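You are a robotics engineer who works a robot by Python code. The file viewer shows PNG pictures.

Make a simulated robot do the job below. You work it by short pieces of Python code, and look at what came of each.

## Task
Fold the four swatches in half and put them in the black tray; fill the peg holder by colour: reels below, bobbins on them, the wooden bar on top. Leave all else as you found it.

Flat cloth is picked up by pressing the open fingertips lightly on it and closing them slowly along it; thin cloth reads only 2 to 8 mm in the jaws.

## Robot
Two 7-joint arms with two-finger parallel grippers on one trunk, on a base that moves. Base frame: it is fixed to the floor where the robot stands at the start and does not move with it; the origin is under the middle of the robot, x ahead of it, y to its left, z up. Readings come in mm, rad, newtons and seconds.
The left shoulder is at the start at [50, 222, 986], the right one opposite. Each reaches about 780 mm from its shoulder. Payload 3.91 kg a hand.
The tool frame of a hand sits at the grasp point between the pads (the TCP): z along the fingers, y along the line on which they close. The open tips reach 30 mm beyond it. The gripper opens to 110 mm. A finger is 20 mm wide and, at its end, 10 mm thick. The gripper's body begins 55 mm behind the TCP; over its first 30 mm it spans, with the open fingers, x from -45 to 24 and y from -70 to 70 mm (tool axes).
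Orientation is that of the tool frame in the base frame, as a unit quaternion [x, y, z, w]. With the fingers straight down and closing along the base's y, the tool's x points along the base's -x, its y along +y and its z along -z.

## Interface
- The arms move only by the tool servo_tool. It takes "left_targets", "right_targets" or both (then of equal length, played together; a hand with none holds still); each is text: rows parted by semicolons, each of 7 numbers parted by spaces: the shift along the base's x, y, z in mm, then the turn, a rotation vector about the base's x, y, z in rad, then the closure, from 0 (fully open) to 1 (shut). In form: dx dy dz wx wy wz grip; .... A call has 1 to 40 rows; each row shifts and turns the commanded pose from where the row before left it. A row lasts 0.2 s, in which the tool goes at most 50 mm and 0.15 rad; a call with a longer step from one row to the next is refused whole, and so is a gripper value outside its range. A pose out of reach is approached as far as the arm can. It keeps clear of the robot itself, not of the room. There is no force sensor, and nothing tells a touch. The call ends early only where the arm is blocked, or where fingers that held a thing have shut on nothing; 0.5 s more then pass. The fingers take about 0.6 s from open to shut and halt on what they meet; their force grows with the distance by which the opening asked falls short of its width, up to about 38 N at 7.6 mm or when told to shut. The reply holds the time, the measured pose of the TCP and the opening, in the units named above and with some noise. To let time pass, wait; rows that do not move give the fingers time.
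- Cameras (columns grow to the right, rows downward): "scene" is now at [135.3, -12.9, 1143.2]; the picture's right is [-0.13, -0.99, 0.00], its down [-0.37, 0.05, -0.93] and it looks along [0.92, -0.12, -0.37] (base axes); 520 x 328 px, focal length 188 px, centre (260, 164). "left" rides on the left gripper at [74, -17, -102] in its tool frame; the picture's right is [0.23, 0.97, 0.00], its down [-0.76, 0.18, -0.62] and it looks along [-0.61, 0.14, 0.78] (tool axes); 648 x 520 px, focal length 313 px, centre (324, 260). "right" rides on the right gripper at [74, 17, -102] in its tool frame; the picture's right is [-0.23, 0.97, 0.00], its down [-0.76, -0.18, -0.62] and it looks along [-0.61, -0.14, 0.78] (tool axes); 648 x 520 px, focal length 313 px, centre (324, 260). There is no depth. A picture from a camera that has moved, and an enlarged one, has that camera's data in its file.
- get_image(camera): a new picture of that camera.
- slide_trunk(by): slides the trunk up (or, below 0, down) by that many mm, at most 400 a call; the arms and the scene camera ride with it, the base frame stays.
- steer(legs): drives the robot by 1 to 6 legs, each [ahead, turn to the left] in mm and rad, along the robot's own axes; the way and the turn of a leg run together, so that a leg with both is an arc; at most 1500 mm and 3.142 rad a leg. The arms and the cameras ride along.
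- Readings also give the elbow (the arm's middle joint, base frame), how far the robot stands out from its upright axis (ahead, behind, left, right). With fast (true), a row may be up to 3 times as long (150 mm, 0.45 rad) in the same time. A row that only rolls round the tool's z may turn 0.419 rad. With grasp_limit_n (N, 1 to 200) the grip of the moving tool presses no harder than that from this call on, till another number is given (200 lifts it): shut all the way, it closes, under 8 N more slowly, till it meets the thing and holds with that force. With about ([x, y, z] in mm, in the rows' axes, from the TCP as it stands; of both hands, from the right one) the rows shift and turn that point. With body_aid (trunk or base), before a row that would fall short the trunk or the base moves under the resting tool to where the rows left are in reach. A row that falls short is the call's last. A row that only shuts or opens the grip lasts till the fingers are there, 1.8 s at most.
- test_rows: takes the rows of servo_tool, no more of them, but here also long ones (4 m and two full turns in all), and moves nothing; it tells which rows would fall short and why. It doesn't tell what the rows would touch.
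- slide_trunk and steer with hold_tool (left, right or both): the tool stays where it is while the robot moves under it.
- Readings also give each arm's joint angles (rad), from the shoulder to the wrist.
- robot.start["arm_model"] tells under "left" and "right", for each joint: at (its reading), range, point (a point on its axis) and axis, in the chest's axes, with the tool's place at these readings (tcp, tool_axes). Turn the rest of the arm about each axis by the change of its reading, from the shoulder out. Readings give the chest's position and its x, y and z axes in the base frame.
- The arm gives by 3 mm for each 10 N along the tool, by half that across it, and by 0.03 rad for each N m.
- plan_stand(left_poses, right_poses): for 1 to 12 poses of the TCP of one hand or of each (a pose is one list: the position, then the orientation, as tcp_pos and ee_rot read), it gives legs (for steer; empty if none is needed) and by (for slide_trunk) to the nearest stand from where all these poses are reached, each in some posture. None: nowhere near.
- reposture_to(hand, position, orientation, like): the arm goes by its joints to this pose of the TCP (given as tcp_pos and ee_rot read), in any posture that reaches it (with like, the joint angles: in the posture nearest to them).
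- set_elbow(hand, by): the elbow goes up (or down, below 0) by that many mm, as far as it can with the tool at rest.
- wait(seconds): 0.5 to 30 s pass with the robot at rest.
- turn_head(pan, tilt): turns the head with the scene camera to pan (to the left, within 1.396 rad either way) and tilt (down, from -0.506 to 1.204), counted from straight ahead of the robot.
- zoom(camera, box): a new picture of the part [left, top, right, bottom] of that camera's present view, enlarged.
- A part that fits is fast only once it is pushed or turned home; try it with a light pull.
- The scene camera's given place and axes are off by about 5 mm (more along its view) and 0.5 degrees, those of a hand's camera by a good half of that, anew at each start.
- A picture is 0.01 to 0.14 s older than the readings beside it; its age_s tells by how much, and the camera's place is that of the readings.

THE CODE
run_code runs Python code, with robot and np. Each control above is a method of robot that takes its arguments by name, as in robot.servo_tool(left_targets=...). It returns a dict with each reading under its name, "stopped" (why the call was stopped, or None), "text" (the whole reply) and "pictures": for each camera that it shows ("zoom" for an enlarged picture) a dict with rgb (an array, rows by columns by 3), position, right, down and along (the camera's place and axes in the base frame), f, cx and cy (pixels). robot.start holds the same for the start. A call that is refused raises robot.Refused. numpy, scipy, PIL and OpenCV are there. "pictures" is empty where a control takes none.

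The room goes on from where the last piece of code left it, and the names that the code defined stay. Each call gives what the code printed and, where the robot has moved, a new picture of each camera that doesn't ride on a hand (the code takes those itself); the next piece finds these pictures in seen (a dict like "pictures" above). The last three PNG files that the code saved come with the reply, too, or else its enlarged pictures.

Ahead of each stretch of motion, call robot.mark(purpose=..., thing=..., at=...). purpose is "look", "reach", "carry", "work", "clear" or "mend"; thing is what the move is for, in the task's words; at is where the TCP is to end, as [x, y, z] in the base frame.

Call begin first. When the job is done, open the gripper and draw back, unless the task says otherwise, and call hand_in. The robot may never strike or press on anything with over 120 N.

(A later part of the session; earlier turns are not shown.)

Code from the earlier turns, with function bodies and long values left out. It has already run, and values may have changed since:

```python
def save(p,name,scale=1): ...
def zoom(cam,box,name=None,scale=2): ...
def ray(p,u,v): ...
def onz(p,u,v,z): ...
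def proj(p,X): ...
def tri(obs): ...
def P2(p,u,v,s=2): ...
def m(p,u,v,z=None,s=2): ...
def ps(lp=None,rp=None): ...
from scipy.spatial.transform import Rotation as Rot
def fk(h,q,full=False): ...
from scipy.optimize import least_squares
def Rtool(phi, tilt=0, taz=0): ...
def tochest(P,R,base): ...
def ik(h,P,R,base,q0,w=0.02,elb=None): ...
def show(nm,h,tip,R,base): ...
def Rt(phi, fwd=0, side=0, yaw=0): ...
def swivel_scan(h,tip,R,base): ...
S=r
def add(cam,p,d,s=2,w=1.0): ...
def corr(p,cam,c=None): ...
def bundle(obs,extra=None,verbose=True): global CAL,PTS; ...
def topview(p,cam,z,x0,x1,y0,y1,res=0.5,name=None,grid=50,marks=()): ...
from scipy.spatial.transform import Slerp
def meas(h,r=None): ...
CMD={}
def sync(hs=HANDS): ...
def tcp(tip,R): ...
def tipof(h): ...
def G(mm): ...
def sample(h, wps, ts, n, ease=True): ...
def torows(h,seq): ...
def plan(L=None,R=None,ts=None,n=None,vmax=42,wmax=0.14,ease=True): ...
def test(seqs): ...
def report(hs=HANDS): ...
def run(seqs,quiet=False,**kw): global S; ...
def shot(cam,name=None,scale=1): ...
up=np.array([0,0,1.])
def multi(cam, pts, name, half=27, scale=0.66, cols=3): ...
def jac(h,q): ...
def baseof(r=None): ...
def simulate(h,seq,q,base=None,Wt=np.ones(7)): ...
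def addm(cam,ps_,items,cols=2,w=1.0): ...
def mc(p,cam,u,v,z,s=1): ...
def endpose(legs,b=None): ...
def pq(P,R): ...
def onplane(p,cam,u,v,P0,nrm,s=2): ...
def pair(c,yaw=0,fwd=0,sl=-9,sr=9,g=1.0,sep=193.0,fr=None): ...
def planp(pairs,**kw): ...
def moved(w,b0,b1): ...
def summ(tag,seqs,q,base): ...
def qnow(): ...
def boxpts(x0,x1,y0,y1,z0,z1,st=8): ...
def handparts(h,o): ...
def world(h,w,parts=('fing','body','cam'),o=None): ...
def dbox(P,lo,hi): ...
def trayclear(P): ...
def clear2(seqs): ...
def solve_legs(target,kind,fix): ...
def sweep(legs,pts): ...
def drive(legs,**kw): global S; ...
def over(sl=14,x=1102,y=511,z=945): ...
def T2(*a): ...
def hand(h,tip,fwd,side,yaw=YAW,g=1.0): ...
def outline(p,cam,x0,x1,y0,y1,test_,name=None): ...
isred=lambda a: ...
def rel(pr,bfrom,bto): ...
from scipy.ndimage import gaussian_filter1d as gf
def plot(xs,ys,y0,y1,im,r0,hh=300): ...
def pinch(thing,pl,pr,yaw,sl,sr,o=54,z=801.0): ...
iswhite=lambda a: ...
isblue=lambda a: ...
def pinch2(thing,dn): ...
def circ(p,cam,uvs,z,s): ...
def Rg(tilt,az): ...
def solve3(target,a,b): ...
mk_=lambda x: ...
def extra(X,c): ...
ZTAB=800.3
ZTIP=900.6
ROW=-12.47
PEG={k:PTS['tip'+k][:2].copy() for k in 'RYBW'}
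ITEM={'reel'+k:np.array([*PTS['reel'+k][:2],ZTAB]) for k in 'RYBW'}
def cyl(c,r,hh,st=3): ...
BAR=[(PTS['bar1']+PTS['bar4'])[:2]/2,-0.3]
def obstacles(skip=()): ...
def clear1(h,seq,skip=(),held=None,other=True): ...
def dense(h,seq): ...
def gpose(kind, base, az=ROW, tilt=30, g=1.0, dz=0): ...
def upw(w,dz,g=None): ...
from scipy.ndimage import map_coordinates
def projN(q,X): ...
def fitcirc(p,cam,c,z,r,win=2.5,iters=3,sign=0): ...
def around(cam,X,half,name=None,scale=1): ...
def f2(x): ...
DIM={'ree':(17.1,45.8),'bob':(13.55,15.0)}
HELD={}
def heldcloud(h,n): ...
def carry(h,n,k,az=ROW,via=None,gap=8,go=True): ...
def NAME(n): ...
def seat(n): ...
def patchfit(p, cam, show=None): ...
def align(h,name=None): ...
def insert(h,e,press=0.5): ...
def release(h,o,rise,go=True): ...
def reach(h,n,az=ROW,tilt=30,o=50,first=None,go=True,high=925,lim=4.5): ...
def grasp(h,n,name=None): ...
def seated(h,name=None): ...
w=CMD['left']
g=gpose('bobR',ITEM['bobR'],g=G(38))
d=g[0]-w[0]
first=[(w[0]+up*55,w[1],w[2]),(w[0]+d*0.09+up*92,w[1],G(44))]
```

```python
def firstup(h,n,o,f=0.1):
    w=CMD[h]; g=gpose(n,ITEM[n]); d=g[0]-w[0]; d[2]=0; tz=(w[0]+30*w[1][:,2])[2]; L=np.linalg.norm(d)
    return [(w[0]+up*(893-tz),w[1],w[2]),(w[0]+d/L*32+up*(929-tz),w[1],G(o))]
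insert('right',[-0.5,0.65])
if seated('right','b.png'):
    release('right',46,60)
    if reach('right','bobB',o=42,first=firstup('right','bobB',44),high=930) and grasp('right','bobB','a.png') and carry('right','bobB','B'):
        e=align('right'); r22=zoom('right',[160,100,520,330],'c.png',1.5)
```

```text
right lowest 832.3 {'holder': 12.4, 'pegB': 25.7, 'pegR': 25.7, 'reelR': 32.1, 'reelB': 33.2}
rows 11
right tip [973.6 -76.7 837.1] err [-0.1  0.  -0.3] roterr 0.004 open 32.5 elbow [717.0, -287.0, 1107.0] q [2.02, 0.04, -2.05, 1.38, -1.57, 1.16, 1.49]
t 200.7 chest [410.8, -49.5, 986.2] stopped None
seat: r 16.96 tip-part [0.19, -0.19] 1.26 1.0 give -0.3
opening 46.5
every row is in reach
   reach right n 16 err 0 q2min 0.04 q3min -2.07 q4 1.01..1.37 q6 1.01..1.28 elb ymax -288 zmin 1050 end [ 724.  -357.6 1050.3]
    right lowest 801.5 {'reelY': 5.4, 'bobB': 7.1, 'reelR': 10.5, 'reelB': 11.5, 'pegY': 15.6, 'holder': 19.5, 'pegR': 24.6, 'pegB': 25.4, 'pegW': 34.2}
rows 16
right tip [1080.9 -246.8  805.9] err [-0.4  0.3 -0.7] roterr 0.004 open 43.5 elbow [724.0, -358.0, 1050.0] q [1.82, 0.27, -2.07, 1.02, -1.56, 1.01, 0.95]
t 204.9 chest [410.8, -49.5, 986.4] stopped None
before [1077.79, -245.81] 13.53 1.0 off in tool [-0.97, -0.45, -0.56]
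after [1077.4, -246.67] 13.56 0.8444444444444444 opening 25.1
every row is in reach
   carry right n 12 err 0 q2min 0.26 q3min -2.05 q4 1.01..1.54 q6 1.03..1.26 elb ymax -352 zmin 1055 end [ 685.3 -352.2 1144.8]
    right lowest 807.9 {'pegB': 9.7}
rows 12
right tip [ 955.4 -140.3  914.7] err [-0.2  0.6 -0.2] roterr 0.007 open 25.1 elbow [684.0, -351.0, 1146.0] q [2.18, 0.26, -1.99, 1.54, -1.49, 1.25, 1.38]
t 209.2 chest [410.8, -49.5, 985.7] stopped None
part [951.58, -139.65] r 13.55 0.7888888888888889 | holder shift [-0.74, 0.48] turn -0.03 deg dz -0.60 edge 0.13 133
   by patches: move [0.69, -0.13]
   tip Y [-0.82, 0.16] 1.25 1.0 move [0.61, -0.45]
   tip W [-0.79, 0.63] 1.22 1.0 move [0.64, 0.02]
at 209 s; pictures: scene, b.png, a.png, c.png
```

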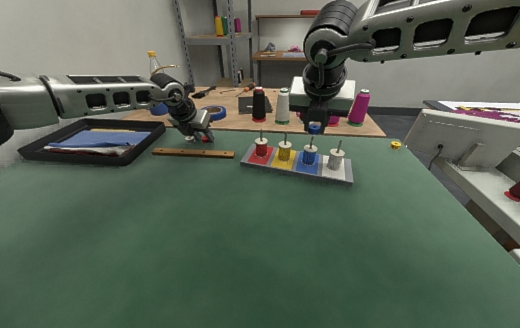

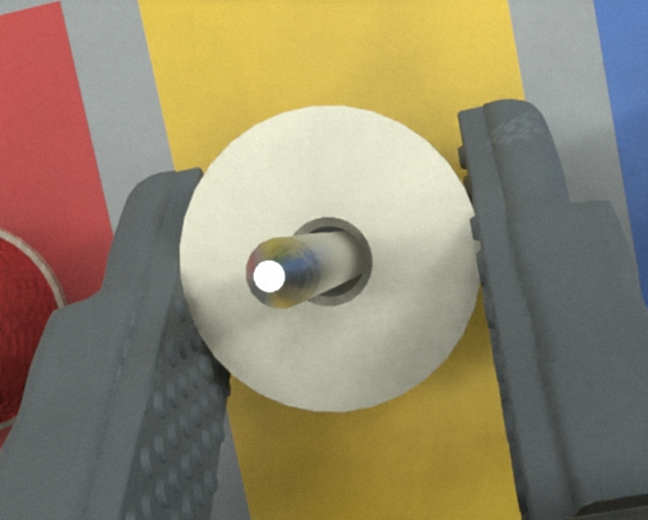

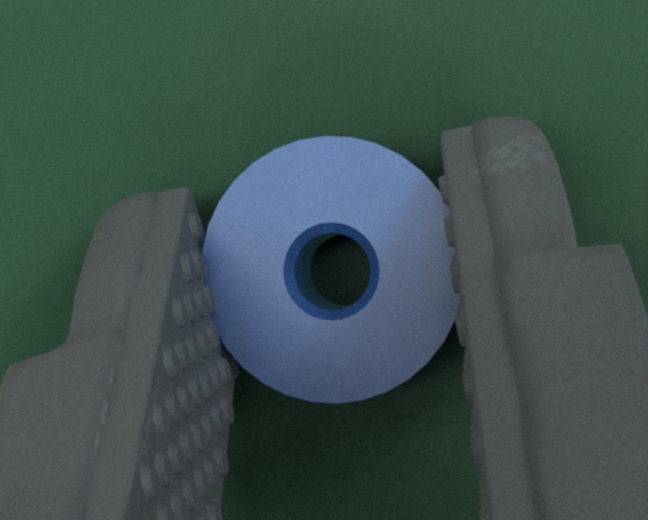

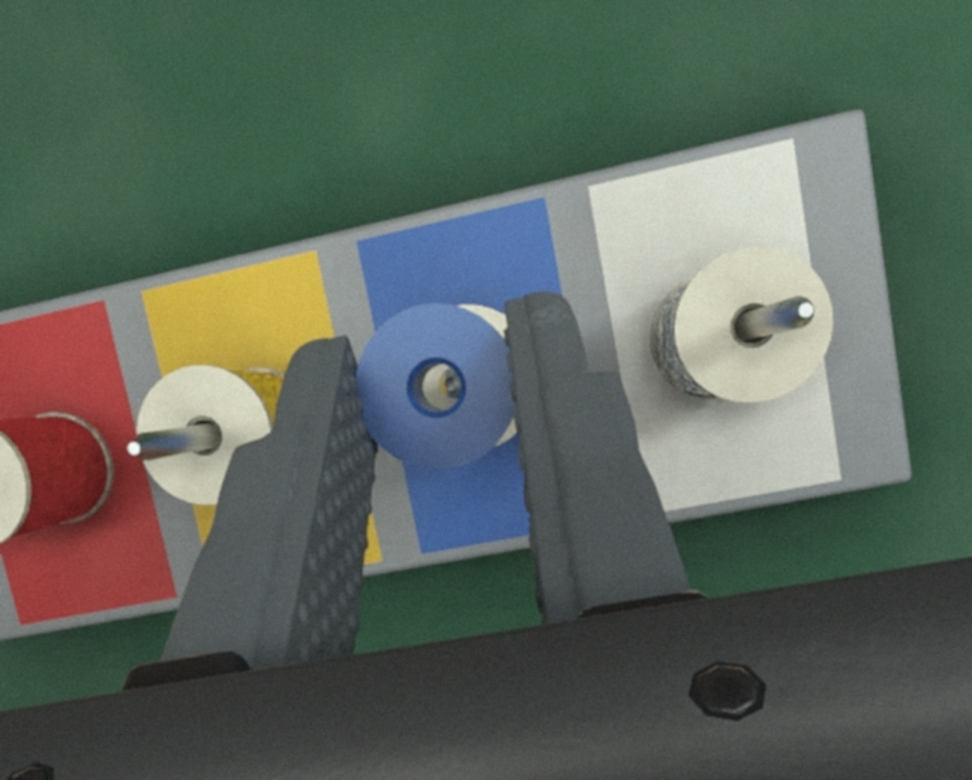

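```python
def firstup(h,n,o):
    w=CMD[h]; g=gpose(n,ITEM[n]); d=g[0]-w[0]; d[2]=0; tz=(w[0]+30*w[1][:,2])[2]; L=np.linalg.norm(d)
    return [(w[0]+up*(904-tz),w[1],w[2]),(w[0]+d/L*32+up*(931-tz),w[1],G(o))]
insert('right',[0.55,-0.15],press=0.2)
if seated('right','b.png'):
    release('right',40,40)
    if reach('right','bobY',o=42,first=firstup('right','bobY',42),high=930) and grasp('right','bobY','a.png') and carry('right','bobY','Y'):
        e=align('right'); r22=zoom('right',[160,100,520,330],'c.png',1.5)
```

```text
right lowest 866.7 {'reelB': 1.0}
rows 7
right tip [ 956.3 -140.8  871. ] err [ 0.2  0.2 -0.8] roterr 0.004 open 25.1 elbow [694.0, -350.0, 1133.0] q [2.12, 0.25, -2.05, 1.58, -1.57, 1.17, 1.46]
t 210.9 chest [410.8, -49.5, 987.2] stopped None
seat: r 13.51 tip-part [-0.27, 0.13] 1.27 1.0 give -0.8
opening 40.1
every row is in reach
   reach right n 20 err 0 q2min 0.26 q3min -2.05 q4 0.89..1.57 q6 0.94..1.25 elb ymax -350 zmin 1034 end [ 689.6 -438.4 1034.1]
    right lowest 801.5 {'bobB': 6.5, 'bobY': 7.0, 'reelB': 7.7, 'pegB': 15.5, 'reelY': 20.5, 'reelW': 20.5, 'pegW': 26.5, 'pegY': 28.2}
rows 20
right tip [1081.8 -430.2  806.3] err [ 0.2  0.2 -0.3] roterr 0.004 open 40.1 elbow [689.0, -439.0, 1031.0] q [1.78, 0.57, -2.02, 0.9, -1.47, 0.95, 0.5]
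t 216.0 chest [410.7, -49.5, 986.1] stopped None
before [1079.35, -429.61] 13.55 1.0 off in tool [0.19, -0.23, 0.11]
after [1079.12, -429.86] 13.52 0.8666666666666667 opening 25.5
every row is in reach
   carry right n 20 err 0 q2min 0.05 q3min -2.01 q4 0.89..1.35 q6 0.98..1.29 elb ymax -290 zmin 1036 end [ 702.3 -290.9 1135.5]
    right lowest 808.1 {'pegY': 9.7, 'pegB': 24.0}
rows 20
right tip [969.7 -76.3 914.9] err [-0.1  0.1  0. ] roterr 0.004 open 25.3 elbow [701.0, -290.0, 1137.0] q [2.13, 0.05, -1.96, 1.32, -1.46, 1.28, 1.37]
t 221.4 chest [410.8, -49.5, 985.9] stopped None
part [966.94, -75.97] r 13.52 0.7666666666666667 | holder shift [-0.75, 0.39] turn -0.01 deg dz -0.71 edge 0.12 123
   by patches: move [-0.43, 0.54]
   tip R [-0.8, 0.04] 1.23 1.0 move [-0.48, 0.19]
   tip B [-0.75, 0.45] 1.23 1.0 move [-0.42, 0.6]
at 221 s; pictures: scene, b.png, a.png, c.png
```

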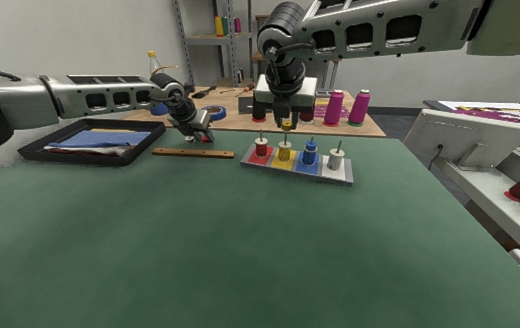

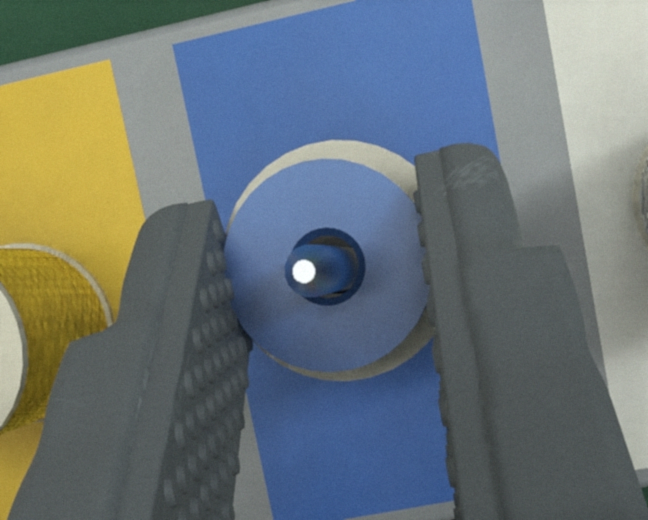

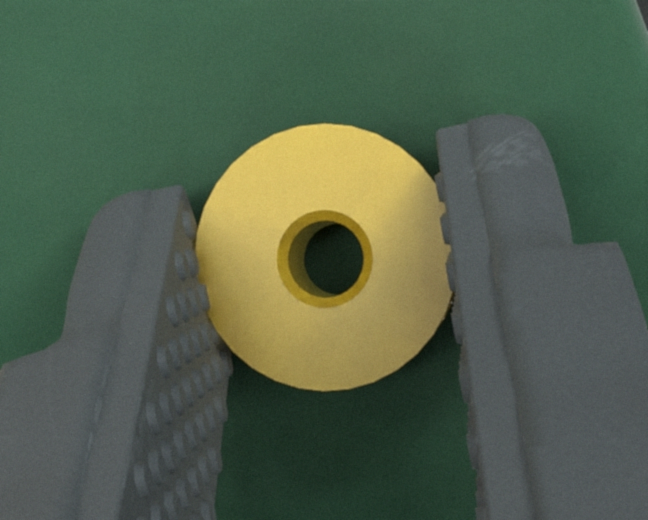

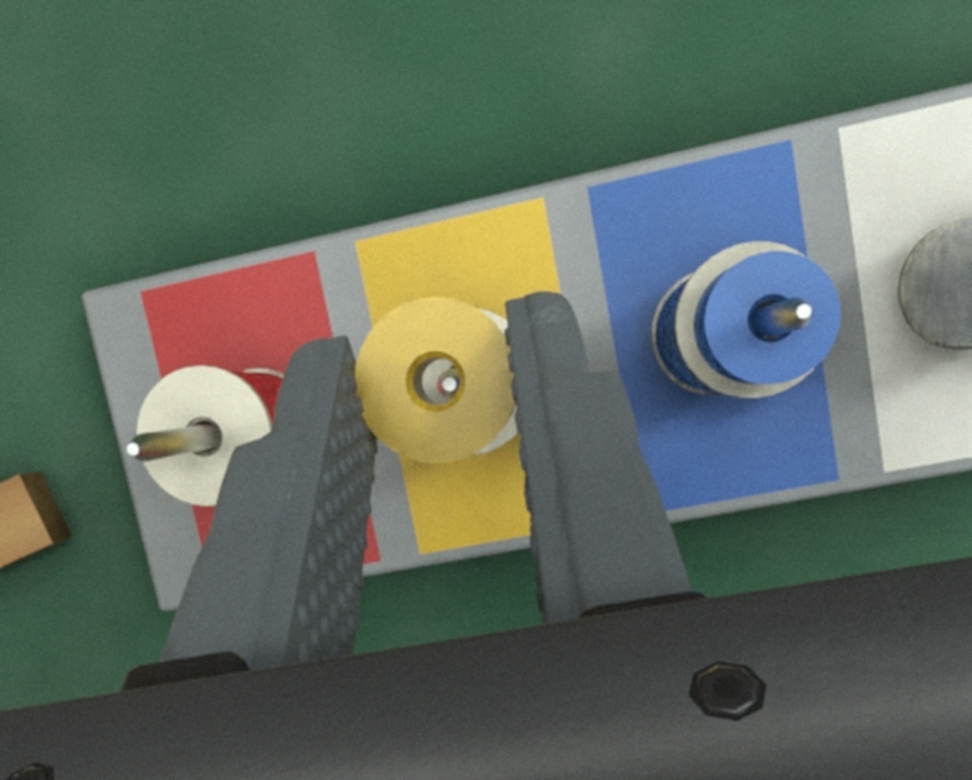

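```python
insert('right',[-0.45,0.4],press=0.2)
if seated('right','b.png'):
    release('right',40,40)
    w=CMD['right']; Rp=Rg(18,-12)
    wp=[(w[0]+up*36,w[1],w[2]),(w[0]+[-30,-25,72],w[1],G(55)),(tcp((800,-390,985),Rp),Rp,0.0)]
    sq=plan(R=wp,ts=[0.15,0.32,1],n=16); print(test(sq)); summ('park',sq,qnow(),baseof()); best=clear1('right',dense('right',sq['right']))
    if min(best.values())>4.5:
        robot.mark(purpose='clear',thing='yellow bobbin',at=wp[-1][0].tolist()); run(sq)
        robot.mark(purpose='reach',thing='red bobbin',at=CMD['left'][0].tolist())
        if grasp('left','bobR','a.png') and carry('left','bobR','R'):
            e=align('left'); r22=zoom('left',[160,100,520,330],'c.png',1.5)
```

```text
right lowest 866.7 {'reelY': 1.5}
rows 7
right tip [969.2 -75.5 871.5] err [-0.1  0.5 -0.3] roterr 0.004 open 25.3 elbow [709.0, -288.0, 1125.0] q [2.08, 0.04, -2.02, 1.37, -1.51, 1.2, 1.45]
t 223.1 chest [410.8, -49.5, 986.6] stopped None
seat: r 13.49 tip-part [0.0, -0.44] 1.26 1.0 give -0.3
opening 40.3
every row is in reach
   park right n 16 err 0 q2min 0.05 q3min -2.01 q4 1.33..1.92 q6 1.21..1.67 elb ymax -288 zmin 1100 end [ 516.4 -541.1 1100.1]
    right lowest 871.5 {'bobY': 6.2, 'reelY': 6.9, 'pegY': 16.8, 'reelR': 20.1, 'reelB': 20.7, 'bobB': 22.8, 'pegR': 27.8, 'pegB': 28.4}
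rows 16
right tip [ 800.3 -389.9  984.3] err [ 0.2 -0.  -0.7] roterr 0.006 open 107.3 elbow [517.0, -542.0, 1098.0] q [2.51, 1.13, -1.97, 1.92, -1.3, 1.67, 0.87]
t 227.4 chest [410.9, -49.4, 986.8] stopped None
before [1072.56, 183.36] 13.53 1.0 off in tool [-0.12, -0.44, -0.07]
after [1072.67, 183.97] 13.57 0.8777777777777778 opening 25.5
every row is in reach
   carry left n 14 err 0 q2min 0.43 q3min -1.98 q4 1.29..1.55 q6 0.94..1.17 elb ymax 339 zmin 1044 end [ 727.2  258.4 1121.5]
    left lowest 807.9 {'pegR': 9.7, 'bobW': 23.5}
rows 14
left tip [983.8 -12.2 914.2] err [-0.2 -0.3 -0.6] roterr 0.002 open 25.5 elbow [727.0, 258.0, 1122.0] q [2.1, 0.43, -1.93, 1.56, -1.52, 1.16, 0.98]
t 231.5 chest [410.8, -49.5, 986.6] stopped None
part [981.82, -11.3] r 13.5 0.7777777777777778 | holder shift [-0.07, 0.3] turn -0.07 deg dz -0.02 edge 0.12 112
   by patches: move [-0.37, 0.22]
   tip Y [-0.26, 0.48] 1.23 0.86 move [-0.56, 0.41]
at 232 s; pictures: scene, b.png, a.png, c.png
```

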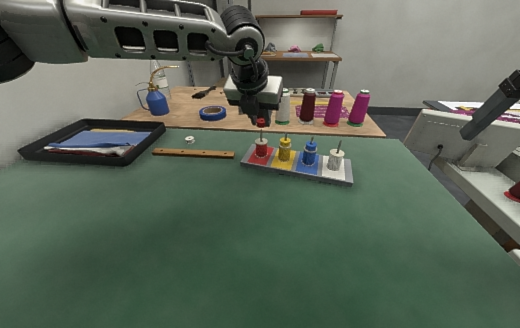

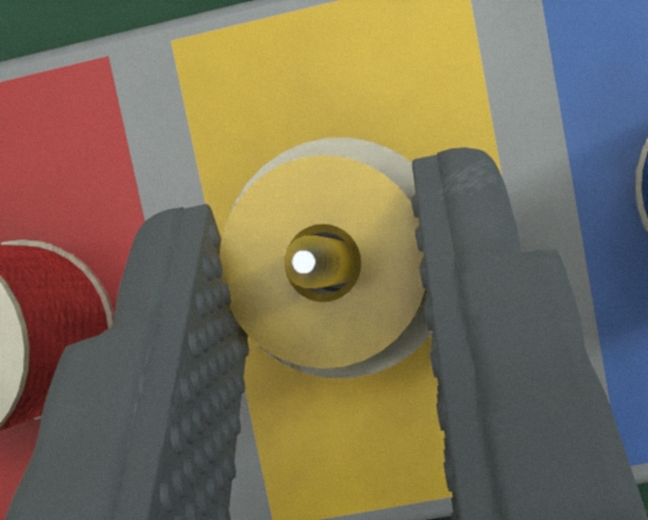

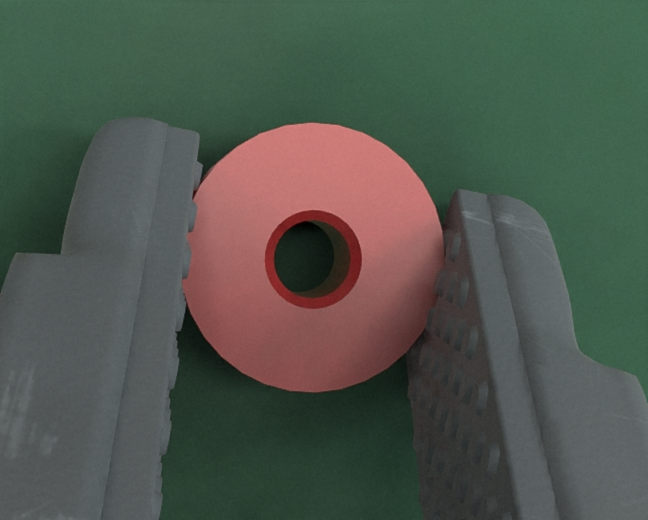

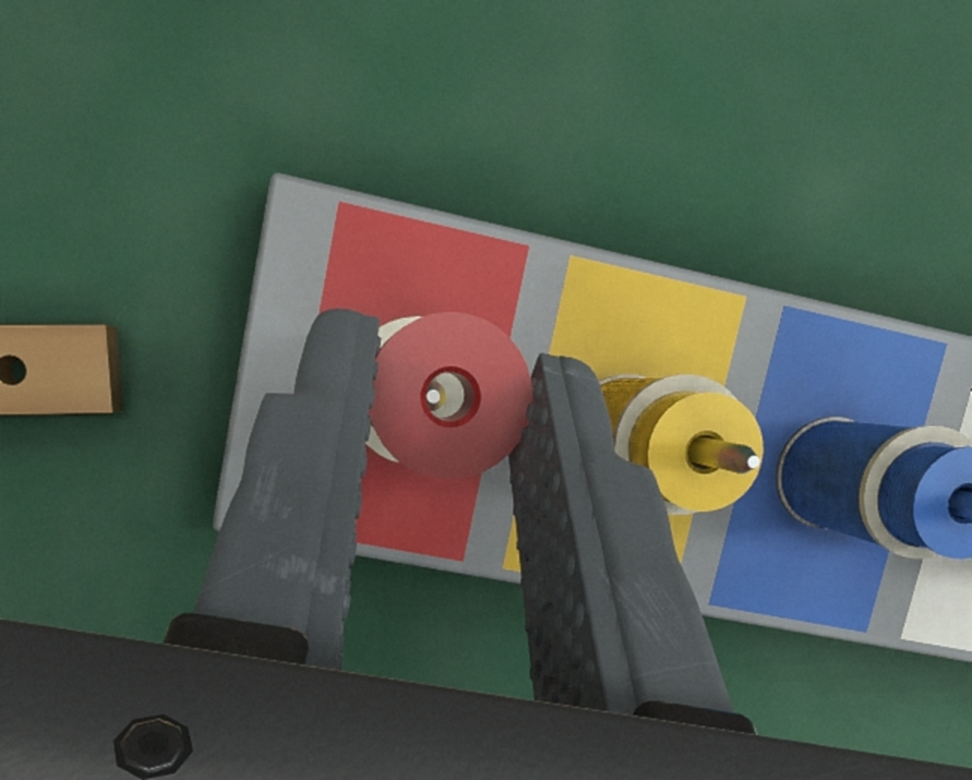

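```python
insert('left',[-0.45,0.25],press=0.2)
if seated('left','b.png'):
    release('left',40,40)
    if reach('left','bobW',o=42,first=firstup('left','bobW',42),high=925) and grasp('left','bobW','a.png'):
        src=ITEM['bobW']; tg=np.array([*PEG['W'],0]); d=tg-src; d[2]=0; L=np.linalg.norm(d)
        via=[([*(src+d*0.025)[:2],ZTAB+45],0.05),([*(src+d*0.33)[:2],ZTIP+22],0.4),([*(tg-d/L*40)[:2],ZTIP+22],0.95)]
        if carry('left','bobW','W',via=via):
            e=align('left'); r22=zoom('left',[120,100,480,330],'c.png',1.5)
```

```text
left lowest 866.7 {'reelR': 1.5}
rows 7
left tip [983.3 -11.4 871.5] err [-0.3  0.3 -0.2] roterr 0.002 open 25.5 elbow [734.0, 261.0, 1106.0] q [2.04, 0.44, -1.97, 1.61, -1.6, 1.09, 1.05]
t 233.4 chest [410.8, -49.5, 986.6] stopped None
seat: r 13.57 tip-part [-0.04, -0.29] 1.24 1.0 give -0.2
opening 40.5
every row is in reach
   reach left n 17 err 0 q2min 0.44 q3min -1.98 q4 1.28..1.59 q6 0.92..1.18 elb ymax 365 zmin 1034 end [ 695.4  365.6 1034.4]
    left lowest 801.5 {'bobR': 6.4, 'bobW': 6.9, 'reelR': 8.1, 'pegR': 15.6, 'reelY': 21.0, 'bobY': 22.6, 'pegY': 28.3}
rows 17
left tip [1068.5  236.4  805.7] err [-0.3  0.4 -0.8] roterr 0.002 open 40.5 elbow [695.0, 367.0, 1032.0] q [1.83, 0.86, -1.96, 1.28, -1.5, 0.92, 0.29]
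t 237.7 chest [410.8, -49.5, 986.6] stopped None
before [1066.14, 236.92] 13.56 1.0 off in tool [-0.22, -0.37, -0.13]
after [1066.32, 237.73] 13.56 0.8666666666666667 opening 25.5
every row is in reach
   carry left n 24 err 0 q2min -0.14 q3min -1.96 q4 1.15..1.48 q6 0.95..1.25 elb ymax 366 zmin 1036 end [ 732.6   88.6 1117.4]
    left lowest 807.4 {'pegW': 9.7, 'pegR': 22.0, 'pegB': 22.0, 'pegY': 22.0}
rows 24
left tip [ 941.6 -205.1  914.1] err [ 0.3  0.1 -0.7] roterr 0.002 open 25.5 elbow [732.0, 88.0, 1118.0] q [2.06, -0.14, -1.84, 1.14, -1.46, 1.24, 1.15]
t 244.2 chest [410.8, -49.4, 986.3] stopped None
part [939.45, -204.16] r 13.5 0.7555555555555555 | holder shift [-0.5, 0.34] turn -0.07 deg dz -0.59 edge 0.15 120
   by patches: move [-1.19, -0.23]
   tip B [-0.51, 0.39] 1.23 1.0 move [-1.19, -0.18]
at 244 s; pictures: scene, b.png, a.png, c.png
```

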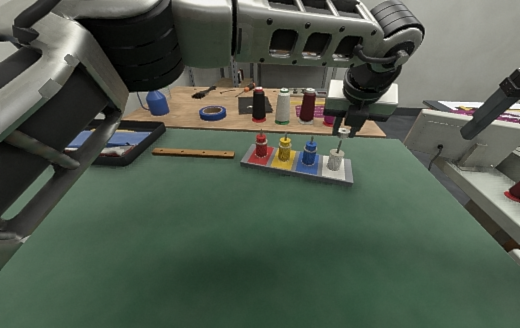

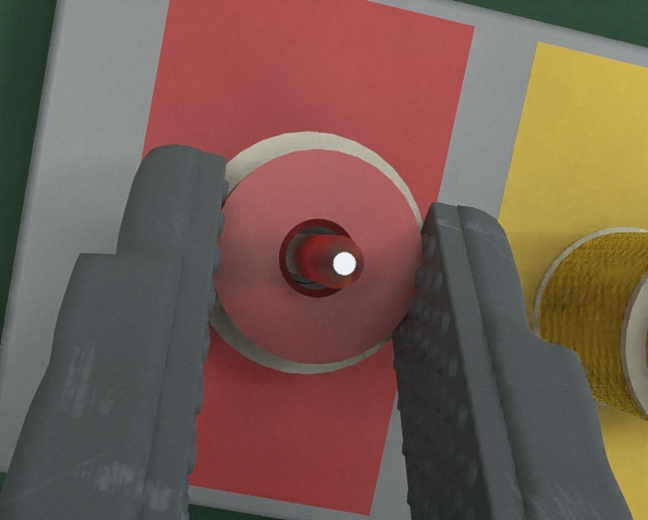

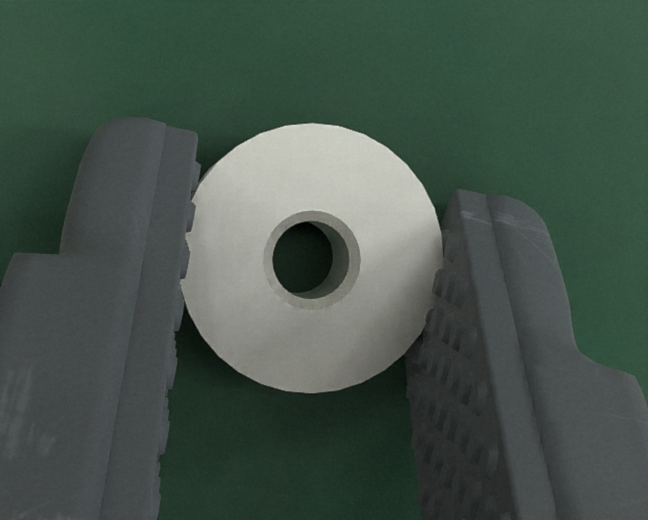

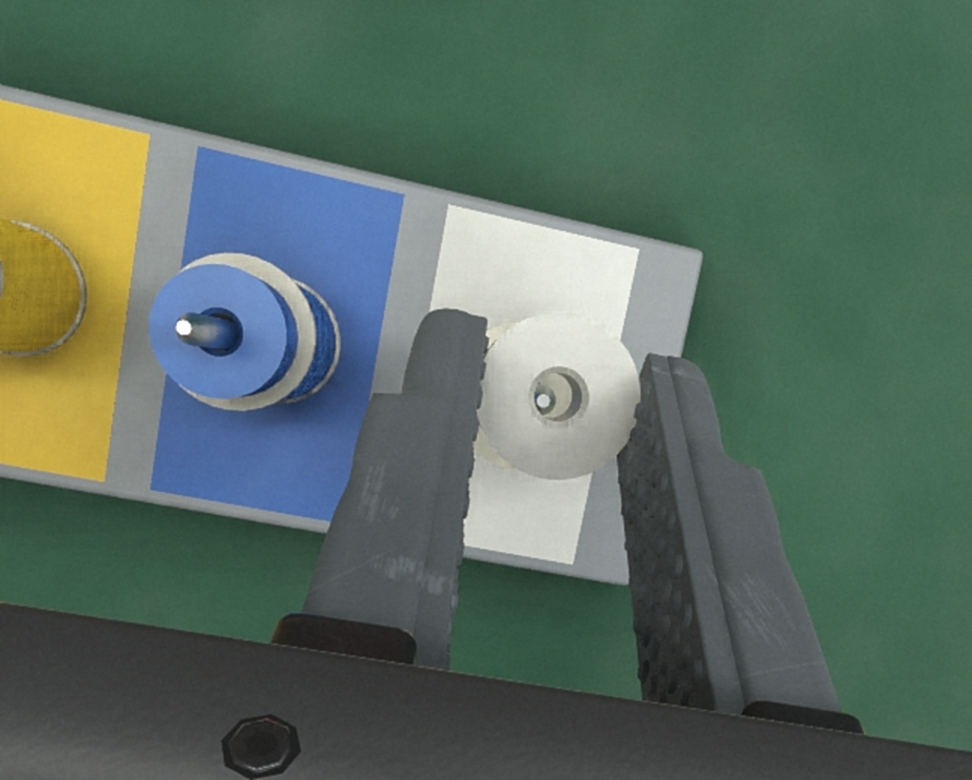

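```python
insert('left',[-1.1,-0.3],press=0.2)
if seated('left','b.png'):
    release('left',40,40)
    SDB=-12
    gB=hand('left',(BAR[0][0],BAR[0][1]-1.0,804.0),0,SDB,BAR[1],G(40))
    w=CMD['left']; Rm=lambda t:Slerp([0,1],Rot.from_matrix([w[1],gB[1]]))(t).as_matrix()
    tp=lambda p,t,g:(tcp(p,Rm(t)),Rm(t),g)
    t0=w[0]+30*w[1][:,2]
    wp=[(w[0]+up*33,w[1],w[2]),tp((t0[0]+3,t0[1]+32,933),0.06,G(40)),tp((975,30,930),0.62,G(40)),tp((988,175,862),0.97,G(40)),upw(gB,28),gB]
    ds=np.cumsum([np.linalg.norm(a[0]-b_[0])+14 for a,b_ in zip(wp,[w]+wp[:-1])])
    sq=plan(L=wp,ts=list(ds/ds[-1]),n=22); t=test(sq); print(t); summ('bar',sq,qnow(),baseof()); best=clear1('left',dense('left',sq['left']))
    if 'every' in t and min(best.values())>4.5:
        robot.mark(purpose='reach',thing='wooden bar',at=gB[0].tolist()); run(sq)
        l25=shot('left','a.png',1.5); s25=zoom('scene',[130,105,370,200],'c.png',2)
```

```text
left lowest 866.7 {'reelW': 1.9}
rows 7
left tip [ 940.4 -205.7  871.9] err [ 0.2 -0.1  0.2] roterr 0.002 open 25.5 elbow [738.0, 88.0, 1106.0] q [2.02, -0.15, -1.92, 1.21, -1.5, 1.16, 1.22]
t 246.0 chest [410.6, -49.5, 986.2] stopped None
seat: r 13.59 tip-part [-0.12, 0.8] 1.22 1.0 give 0.2
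opening 40.5
every row is in reach
   bar left n 22 err 0 q2min -0.15 q3min -1.90 q4 1.09..1.40 q6 1.18..1.56 elb ymax 339 zmin 1020 end [ 718.5  339.7 1020.4]
    left lowest 801.9 {'bobW': 6.0, 'bar': 8.0, 'reelW': 8.3, 'pegW': 16.6, 'reelB': 21.4, 'bobB': 23.0, 'pegB': 26.8, 'pegR': 28.0, 'pegY': 28.5}
rows 22
left tip [989.2 195.  803.7] err [ 0.2  0.8 -0.3] roterr 0.003 open 40.5 elbow [719.0, 340.0, 1021.0] q [1.74, 0.75, -1.77, 1.11, -1.23, 1.47, -1.17]
t 251.3 chest [410.8, -49.4, 986.3] stopped None
at 251 s; pictures: scene, b.png, a.png, c.png
```

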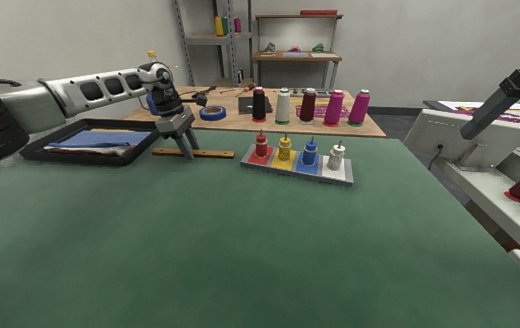

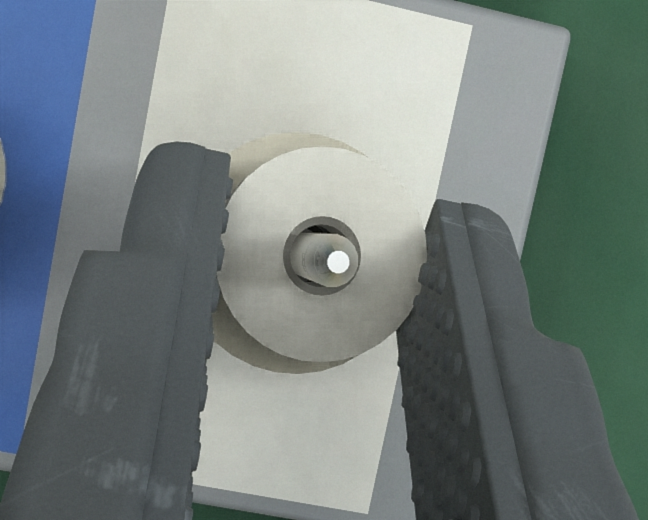

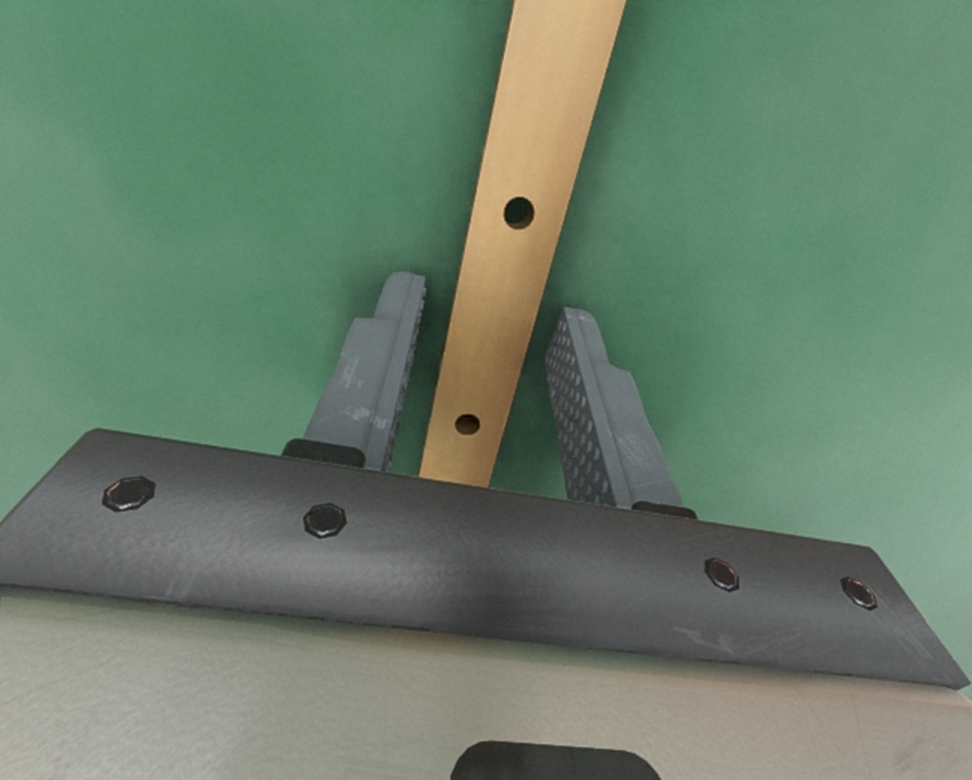

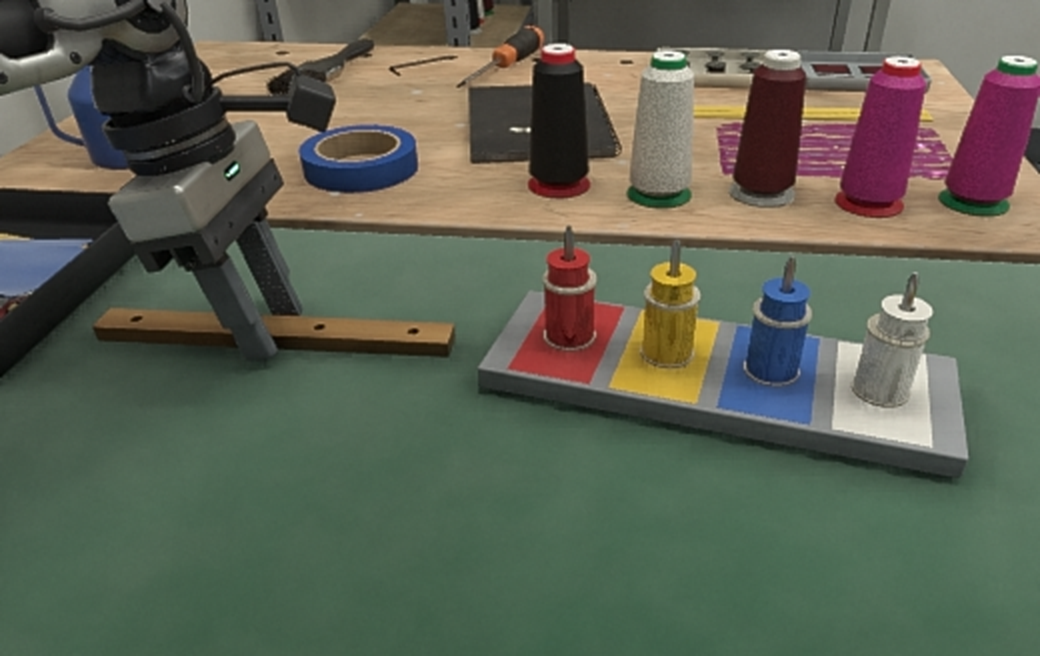

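```python
def barfit(mid,yaw,ztop):
    u=np.array([-np.sin(np.radians(yaw)),np.cos(np.radians(yaw))]); out=[]
    for s in (-33,33):
        X=np.array([*(mid+s*u),ztop]); c,r_,q_=fitcirc(around('left',X,44),'left',X,ztop,3.9,win=2.0,iters=4,sign=1); out.append(c); print('   hole',f2(c),f2(r_),f2(q_))
    d=out[1]-out[0]; yw=np.degrees(np.arctan2(-d[0],d[1])); m_=(out[0]+out[1])/2
    # the long edges give the yaw more sharply
    p=zoom('left',[180,0,540,330]); q=corr(p,'left'); img=gf(gf(np.asarray(p['rgb'],float),0.8,axis=0),0.8,axis=1); u=d/np.linalg.norm(d); nx=np.array([u[1],-u[0]]); ys=[]
    for sg in (1,-1):
        ss=np.r_[np.linspace(-78,-18,40),np.linspace(30,50,12)]; rr=np.arange(10.8,13.4,0.03)
        X=np.concatenate([m_+ss[:,None,None]*u+sg*rr[None,:,None]*nx,np.full((len(ss),len(rr),1),ztop)],-1); uu,vv=projN(q,X); ok=((vv>2)&(vv<516)).all(1)
        I=np.stack([map_coordinates(img[...,k],[vv-0.5,uu-0.5],order=1,mode='nearest') for k in range(3)],-1); g=np.linalg.norm(gf(I,4,axis=1,order=1),axis=-1); g[:,:4]=0; g[:,-4:]=0; e=sg*rr[g.argmax(1)]
        s=least_squares(lambda x:x[0]+x[1]*ss[ok]-e[ok],[sg*12,0],loss='cauchy',f_scale=0.08); ys.append(s.x); print('   edge',f2(s.x[0]),'yaw %.2f'%(yw-np.degrees(s.x[1])),(np.abs(s.fun)<0.15).sum())
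    print('mid',f2(m_),'yaw %.2f pitch %.2f'%(yw,np.linalg.norm(d)),'edge yaw %.2f'%(yw-np.degrees((ys[0][1]+ys[1][1])/2)))
    return m_,yw-np.degrees((ys[0][1]+ys[1][1])/2)
m0,y0=barfit(BAR[0],BAR[1],813.3)
run({'left':[upw(CMD['left'],0,1.0)]},grasp_limit_n=32)
m1,y1=barfit(m0,y0,813.3)
l26=zoom('left',[180,0,540,330],'a.png',1.5)
```

```text
hole [989.22, 162.75] 4.17 1.0
   hole [989.51, 228.84] 4.15 1.0
   edge 12.1 yaw -0.29 47
   edge -12.05 yaw -0.26 52
mid [989.36, 195.79] yaw -0.25 pitch 66.09 edge yaw -0.28
rows 1
left tip [989.2 195.  803.8] err [ 0.1  0.8 -0.2] roterr 0.002 open 23.0 elbow [718.0, 340.0, 1021.0] q [1.74, 0.75, -1.77, 1.11, -1.23, 1.47, -1.17]
t 252.0 chest [410.7, -49.5, 986.3] stopped None
   hole [989.52, 162.69] 4.17 1.0
   hole [989.84, 228.72] 4.15 1.0
   edge 12.09 yaw -0.30 39
   edge -12.05 yaw -0.26 52
mid [989.68, 195.7] yaw -0.28 pitch 66.03 edge yaw -0.28
at 252 s; pictures: scene, a.png
```

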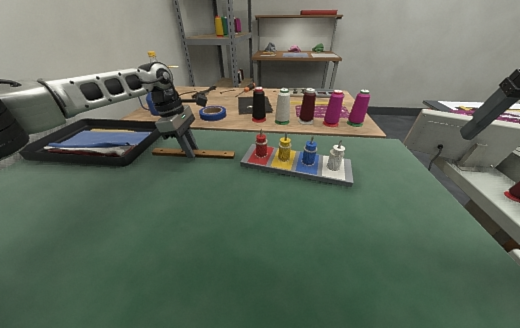

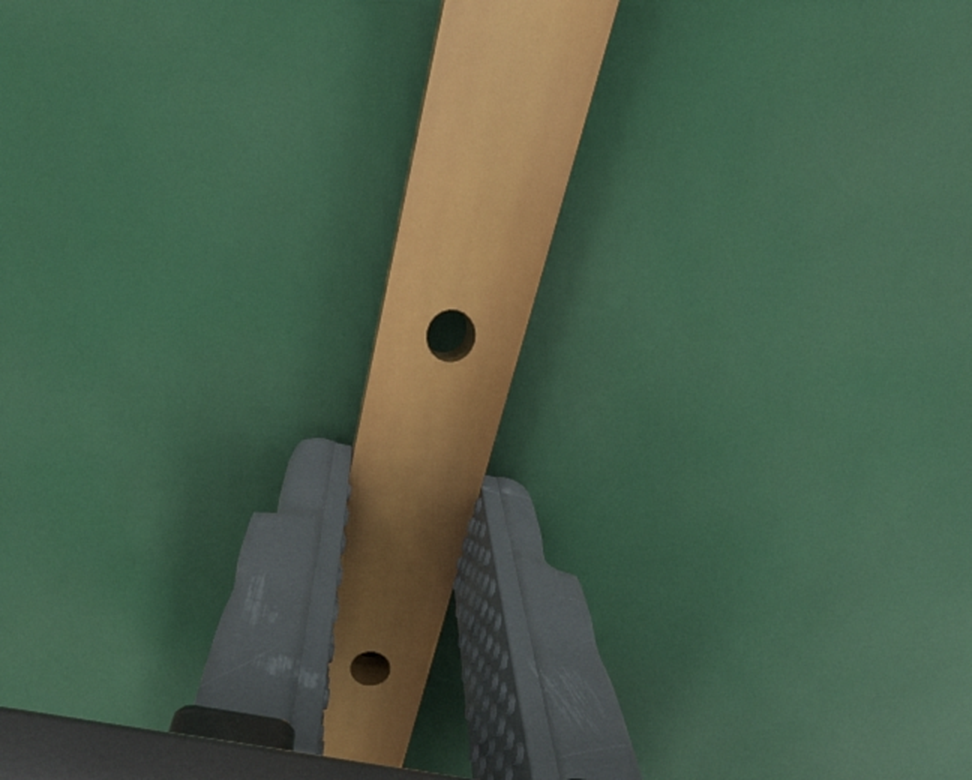

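```python
w=CMD['left']; Rz=lambda a:Rot.from_euler('z',a,degrees=True).as_matrix()
bB=(np.array([BAR[0][0]+0.3,BAR[0][1]-0.1,ZTAB])-w[0])@w[1]
hc=(boxpts(-12,12,-125,125,0,13,4)@Rz(BAR[1]).T+[*BAR[0],ZTAB]-w[0])@w[1]
MID=(PEG['R']+PEG['W'])/2; dyaw=ROW-0.07-y1
atB=lambda p,t:(np.array(p,float)-Rz(dyaw*t)@w[1]@bB,Rz(dyaw*t)@w[1],1.0)
wp=[atB((989,192,ZTAB+62),0.02),atB((987,160,917),0.12),atB((974,15,922),0.65),atB((962,-88,918),0.97),atB((MID[0]-0.4,MID[1]-0.4,ZTIP+8),1)]
ds=np.cumsum([np.linalg.norm(a[0]-b_[0])+16 for a,b_ in zip(wp,[w]+wp[:-1])])
sq=plan(L=wp,ts=list(ds/ds[-1]),n=20); t=test(sq); print(t); summ('bar',sq,qnow(),baseof()); best=clear1('left',dense('left',sq['left']),skip=('bar',),held=hc)
if 'every' in t and min(best.values())>5:
    robot.mark(purpose='carry',thing='wooden bar',at=atB((*MID,880.7),1)[0].tolist()); run(sq)
    m2,y2=barfit(MID,ROW,ZTIP+8+13)
    pm=shot('left','a.png',1.5); x,sh,inl=patchfit(zoom('left',[100,0,560,340]),'left'); print('holder shift',f2(x[:2]),'turn %.2f dz %.2f'%(np.degrees(x[2]),x[3]),inl)
    print('move',f2(MID+x[:2]-m2),'turn %.2f'%(ROW+np.degrees(x[2])-y2))
    s26=zoom('scene',[235,105,375,190],'c.png',2); l26=around('left',[*PEG['B'],ZTIP+21],44,'b.png')
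```

```text
every row is in reach
   bar left n 20 err 0 q2min -0.01 q3min -1.76 q4 0.71..1.10 q6 1.49..1.69 elb ymax 338 zmin 1026 end [ 758.4  125.2 1074. ]
    left lowest 808.0 {'pegY': 8.0, 'pegB': 8.0, 'pegW': 8.0, 'pegR': 8.0, 'bobR': 27.9, 'bobY': 27.9, 'bobW': 27.9, 'bobB': 27.9, 'holder': 34.2}
rows 20
left tip [ 959.5 -108.7  911.7] err [ 0.2  0.7 -0.6] roterr 0.004 open 23.0 elbow [759.0, 126.0, 1072.0] q [1.87, -0.01, -1.65, 0.71, -1.14, 1.63, -0.97]
t 256.5 chest [410.7, -49.4, 986.0] stopped None
   hole [953.01, -140.03] 4.18 0.98
   hole [967.34, -75.77] 4.15 0.98
   edge 12.54 yaw -12.69 27
   edge -11.97 yaw -12.58 52
mid [960.17, -107.9] yaw -12.57 pitch 65.84 edge yaw -12.64
holder shift [0.49, 0.54] turn -0.07 dz -0.54 102
move [0.47, 0.4] turn 0.09
at 256 s; pictures: scene, a.png, c.png, b.png
```

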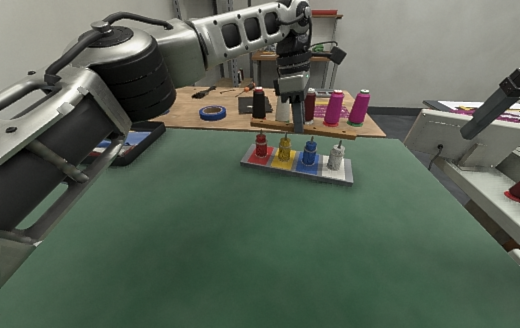

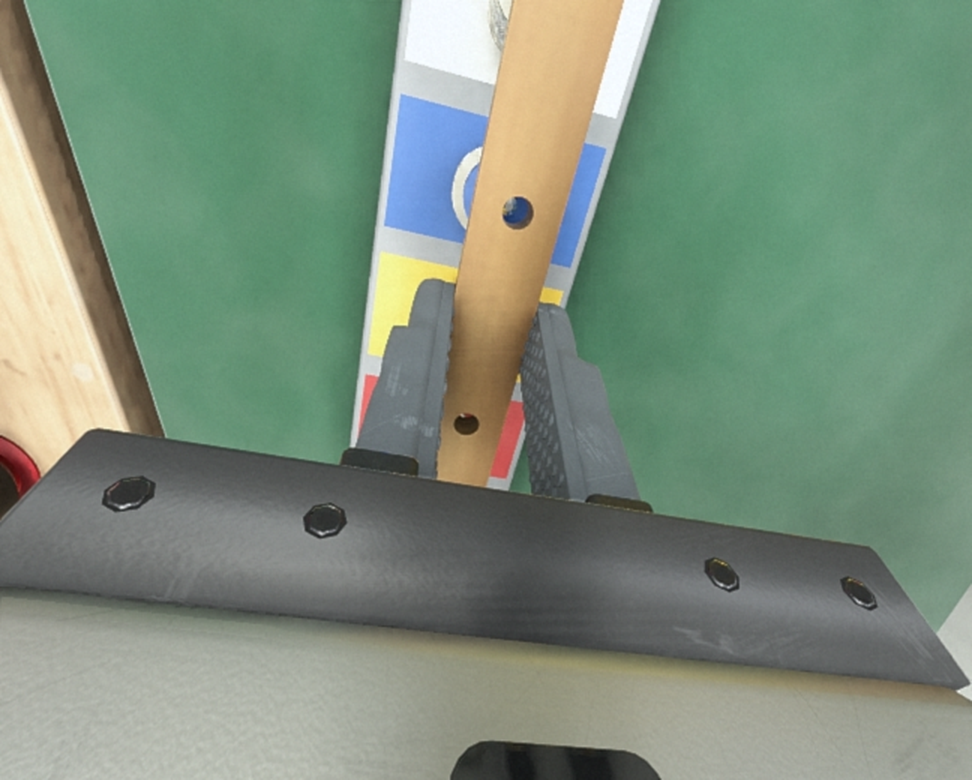

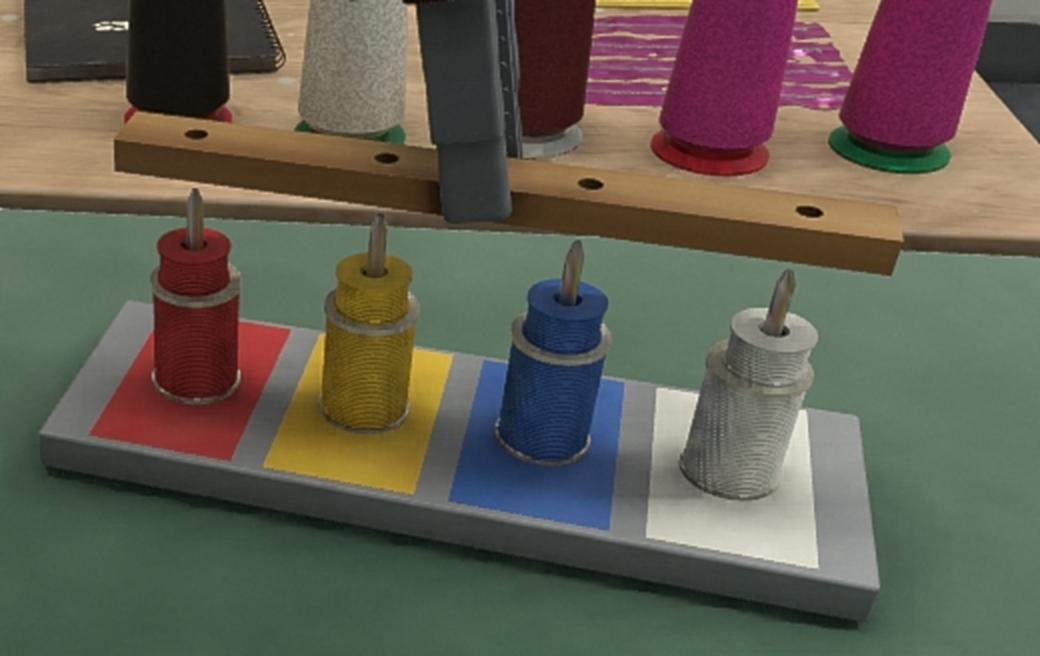

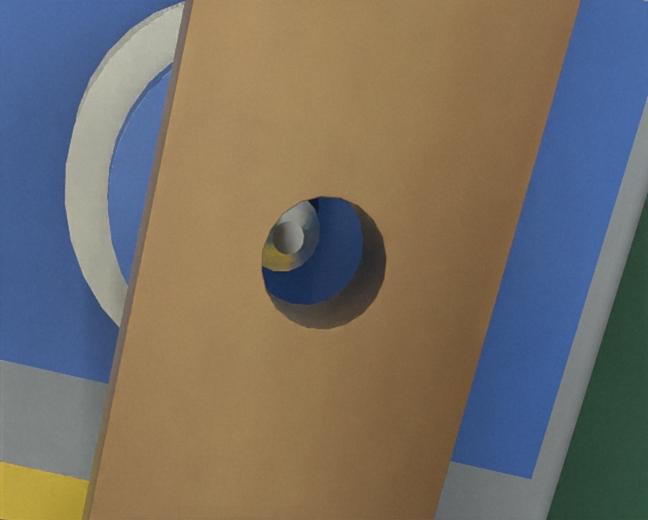

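```python
ct,rt,qt=fitcirc(l26,'left',mc(l26,'left',288,238,ZTIP),ZTIP,1.2,win=0.5,iters=3); print('tip B',f2(ct),f2(rt),f2(qt),'minus hole',f2(ct-[953.01,-140.03]))
e=np.clip((ct-[953.01,-140.03]+[0.47,0.4])/2,-0.8,0.8); print(f2(e))
w=CMD['left']; bz=(w[0]+w[1]@bB)[2]; dz=880.7-0.6-bz
sq={'left':[(w[0]+[e[0],e[1],d],Rz(0.04)@w[1],1.0) for d in (-3,-6.5,-10,-14,-19,-23.5,-26.5,dz)]}
robot.mark(purpose='carry',thing='wooden bar',at=sq['left'][-1][0].tolist()); run(sq)
s27=zoom('scene',[235,110,375,195],'c.png',2); l27=zoom('left',[180,0,540,330],'a.png',1.5)
```

```text
tip B [953.49, -139.62] 1.21 0.78 minus hole [0.48, 0.41]
[0.48, 0.41]
rows 8
left tip [ 959.8 -108.5  883.5] err [ 0.1  0.4 -0.3] roterr 0.004 open 23.0 elbow [764.0, 135.0, 1059.0] q [1.82, 0.02, -1.66, 0.78, -1.16, 1.57, -0.95]
t 258.5 chest [410.7, -49.5, 986.0] stopped None
at 259 s; pictures: scene, c.png, a.png
```

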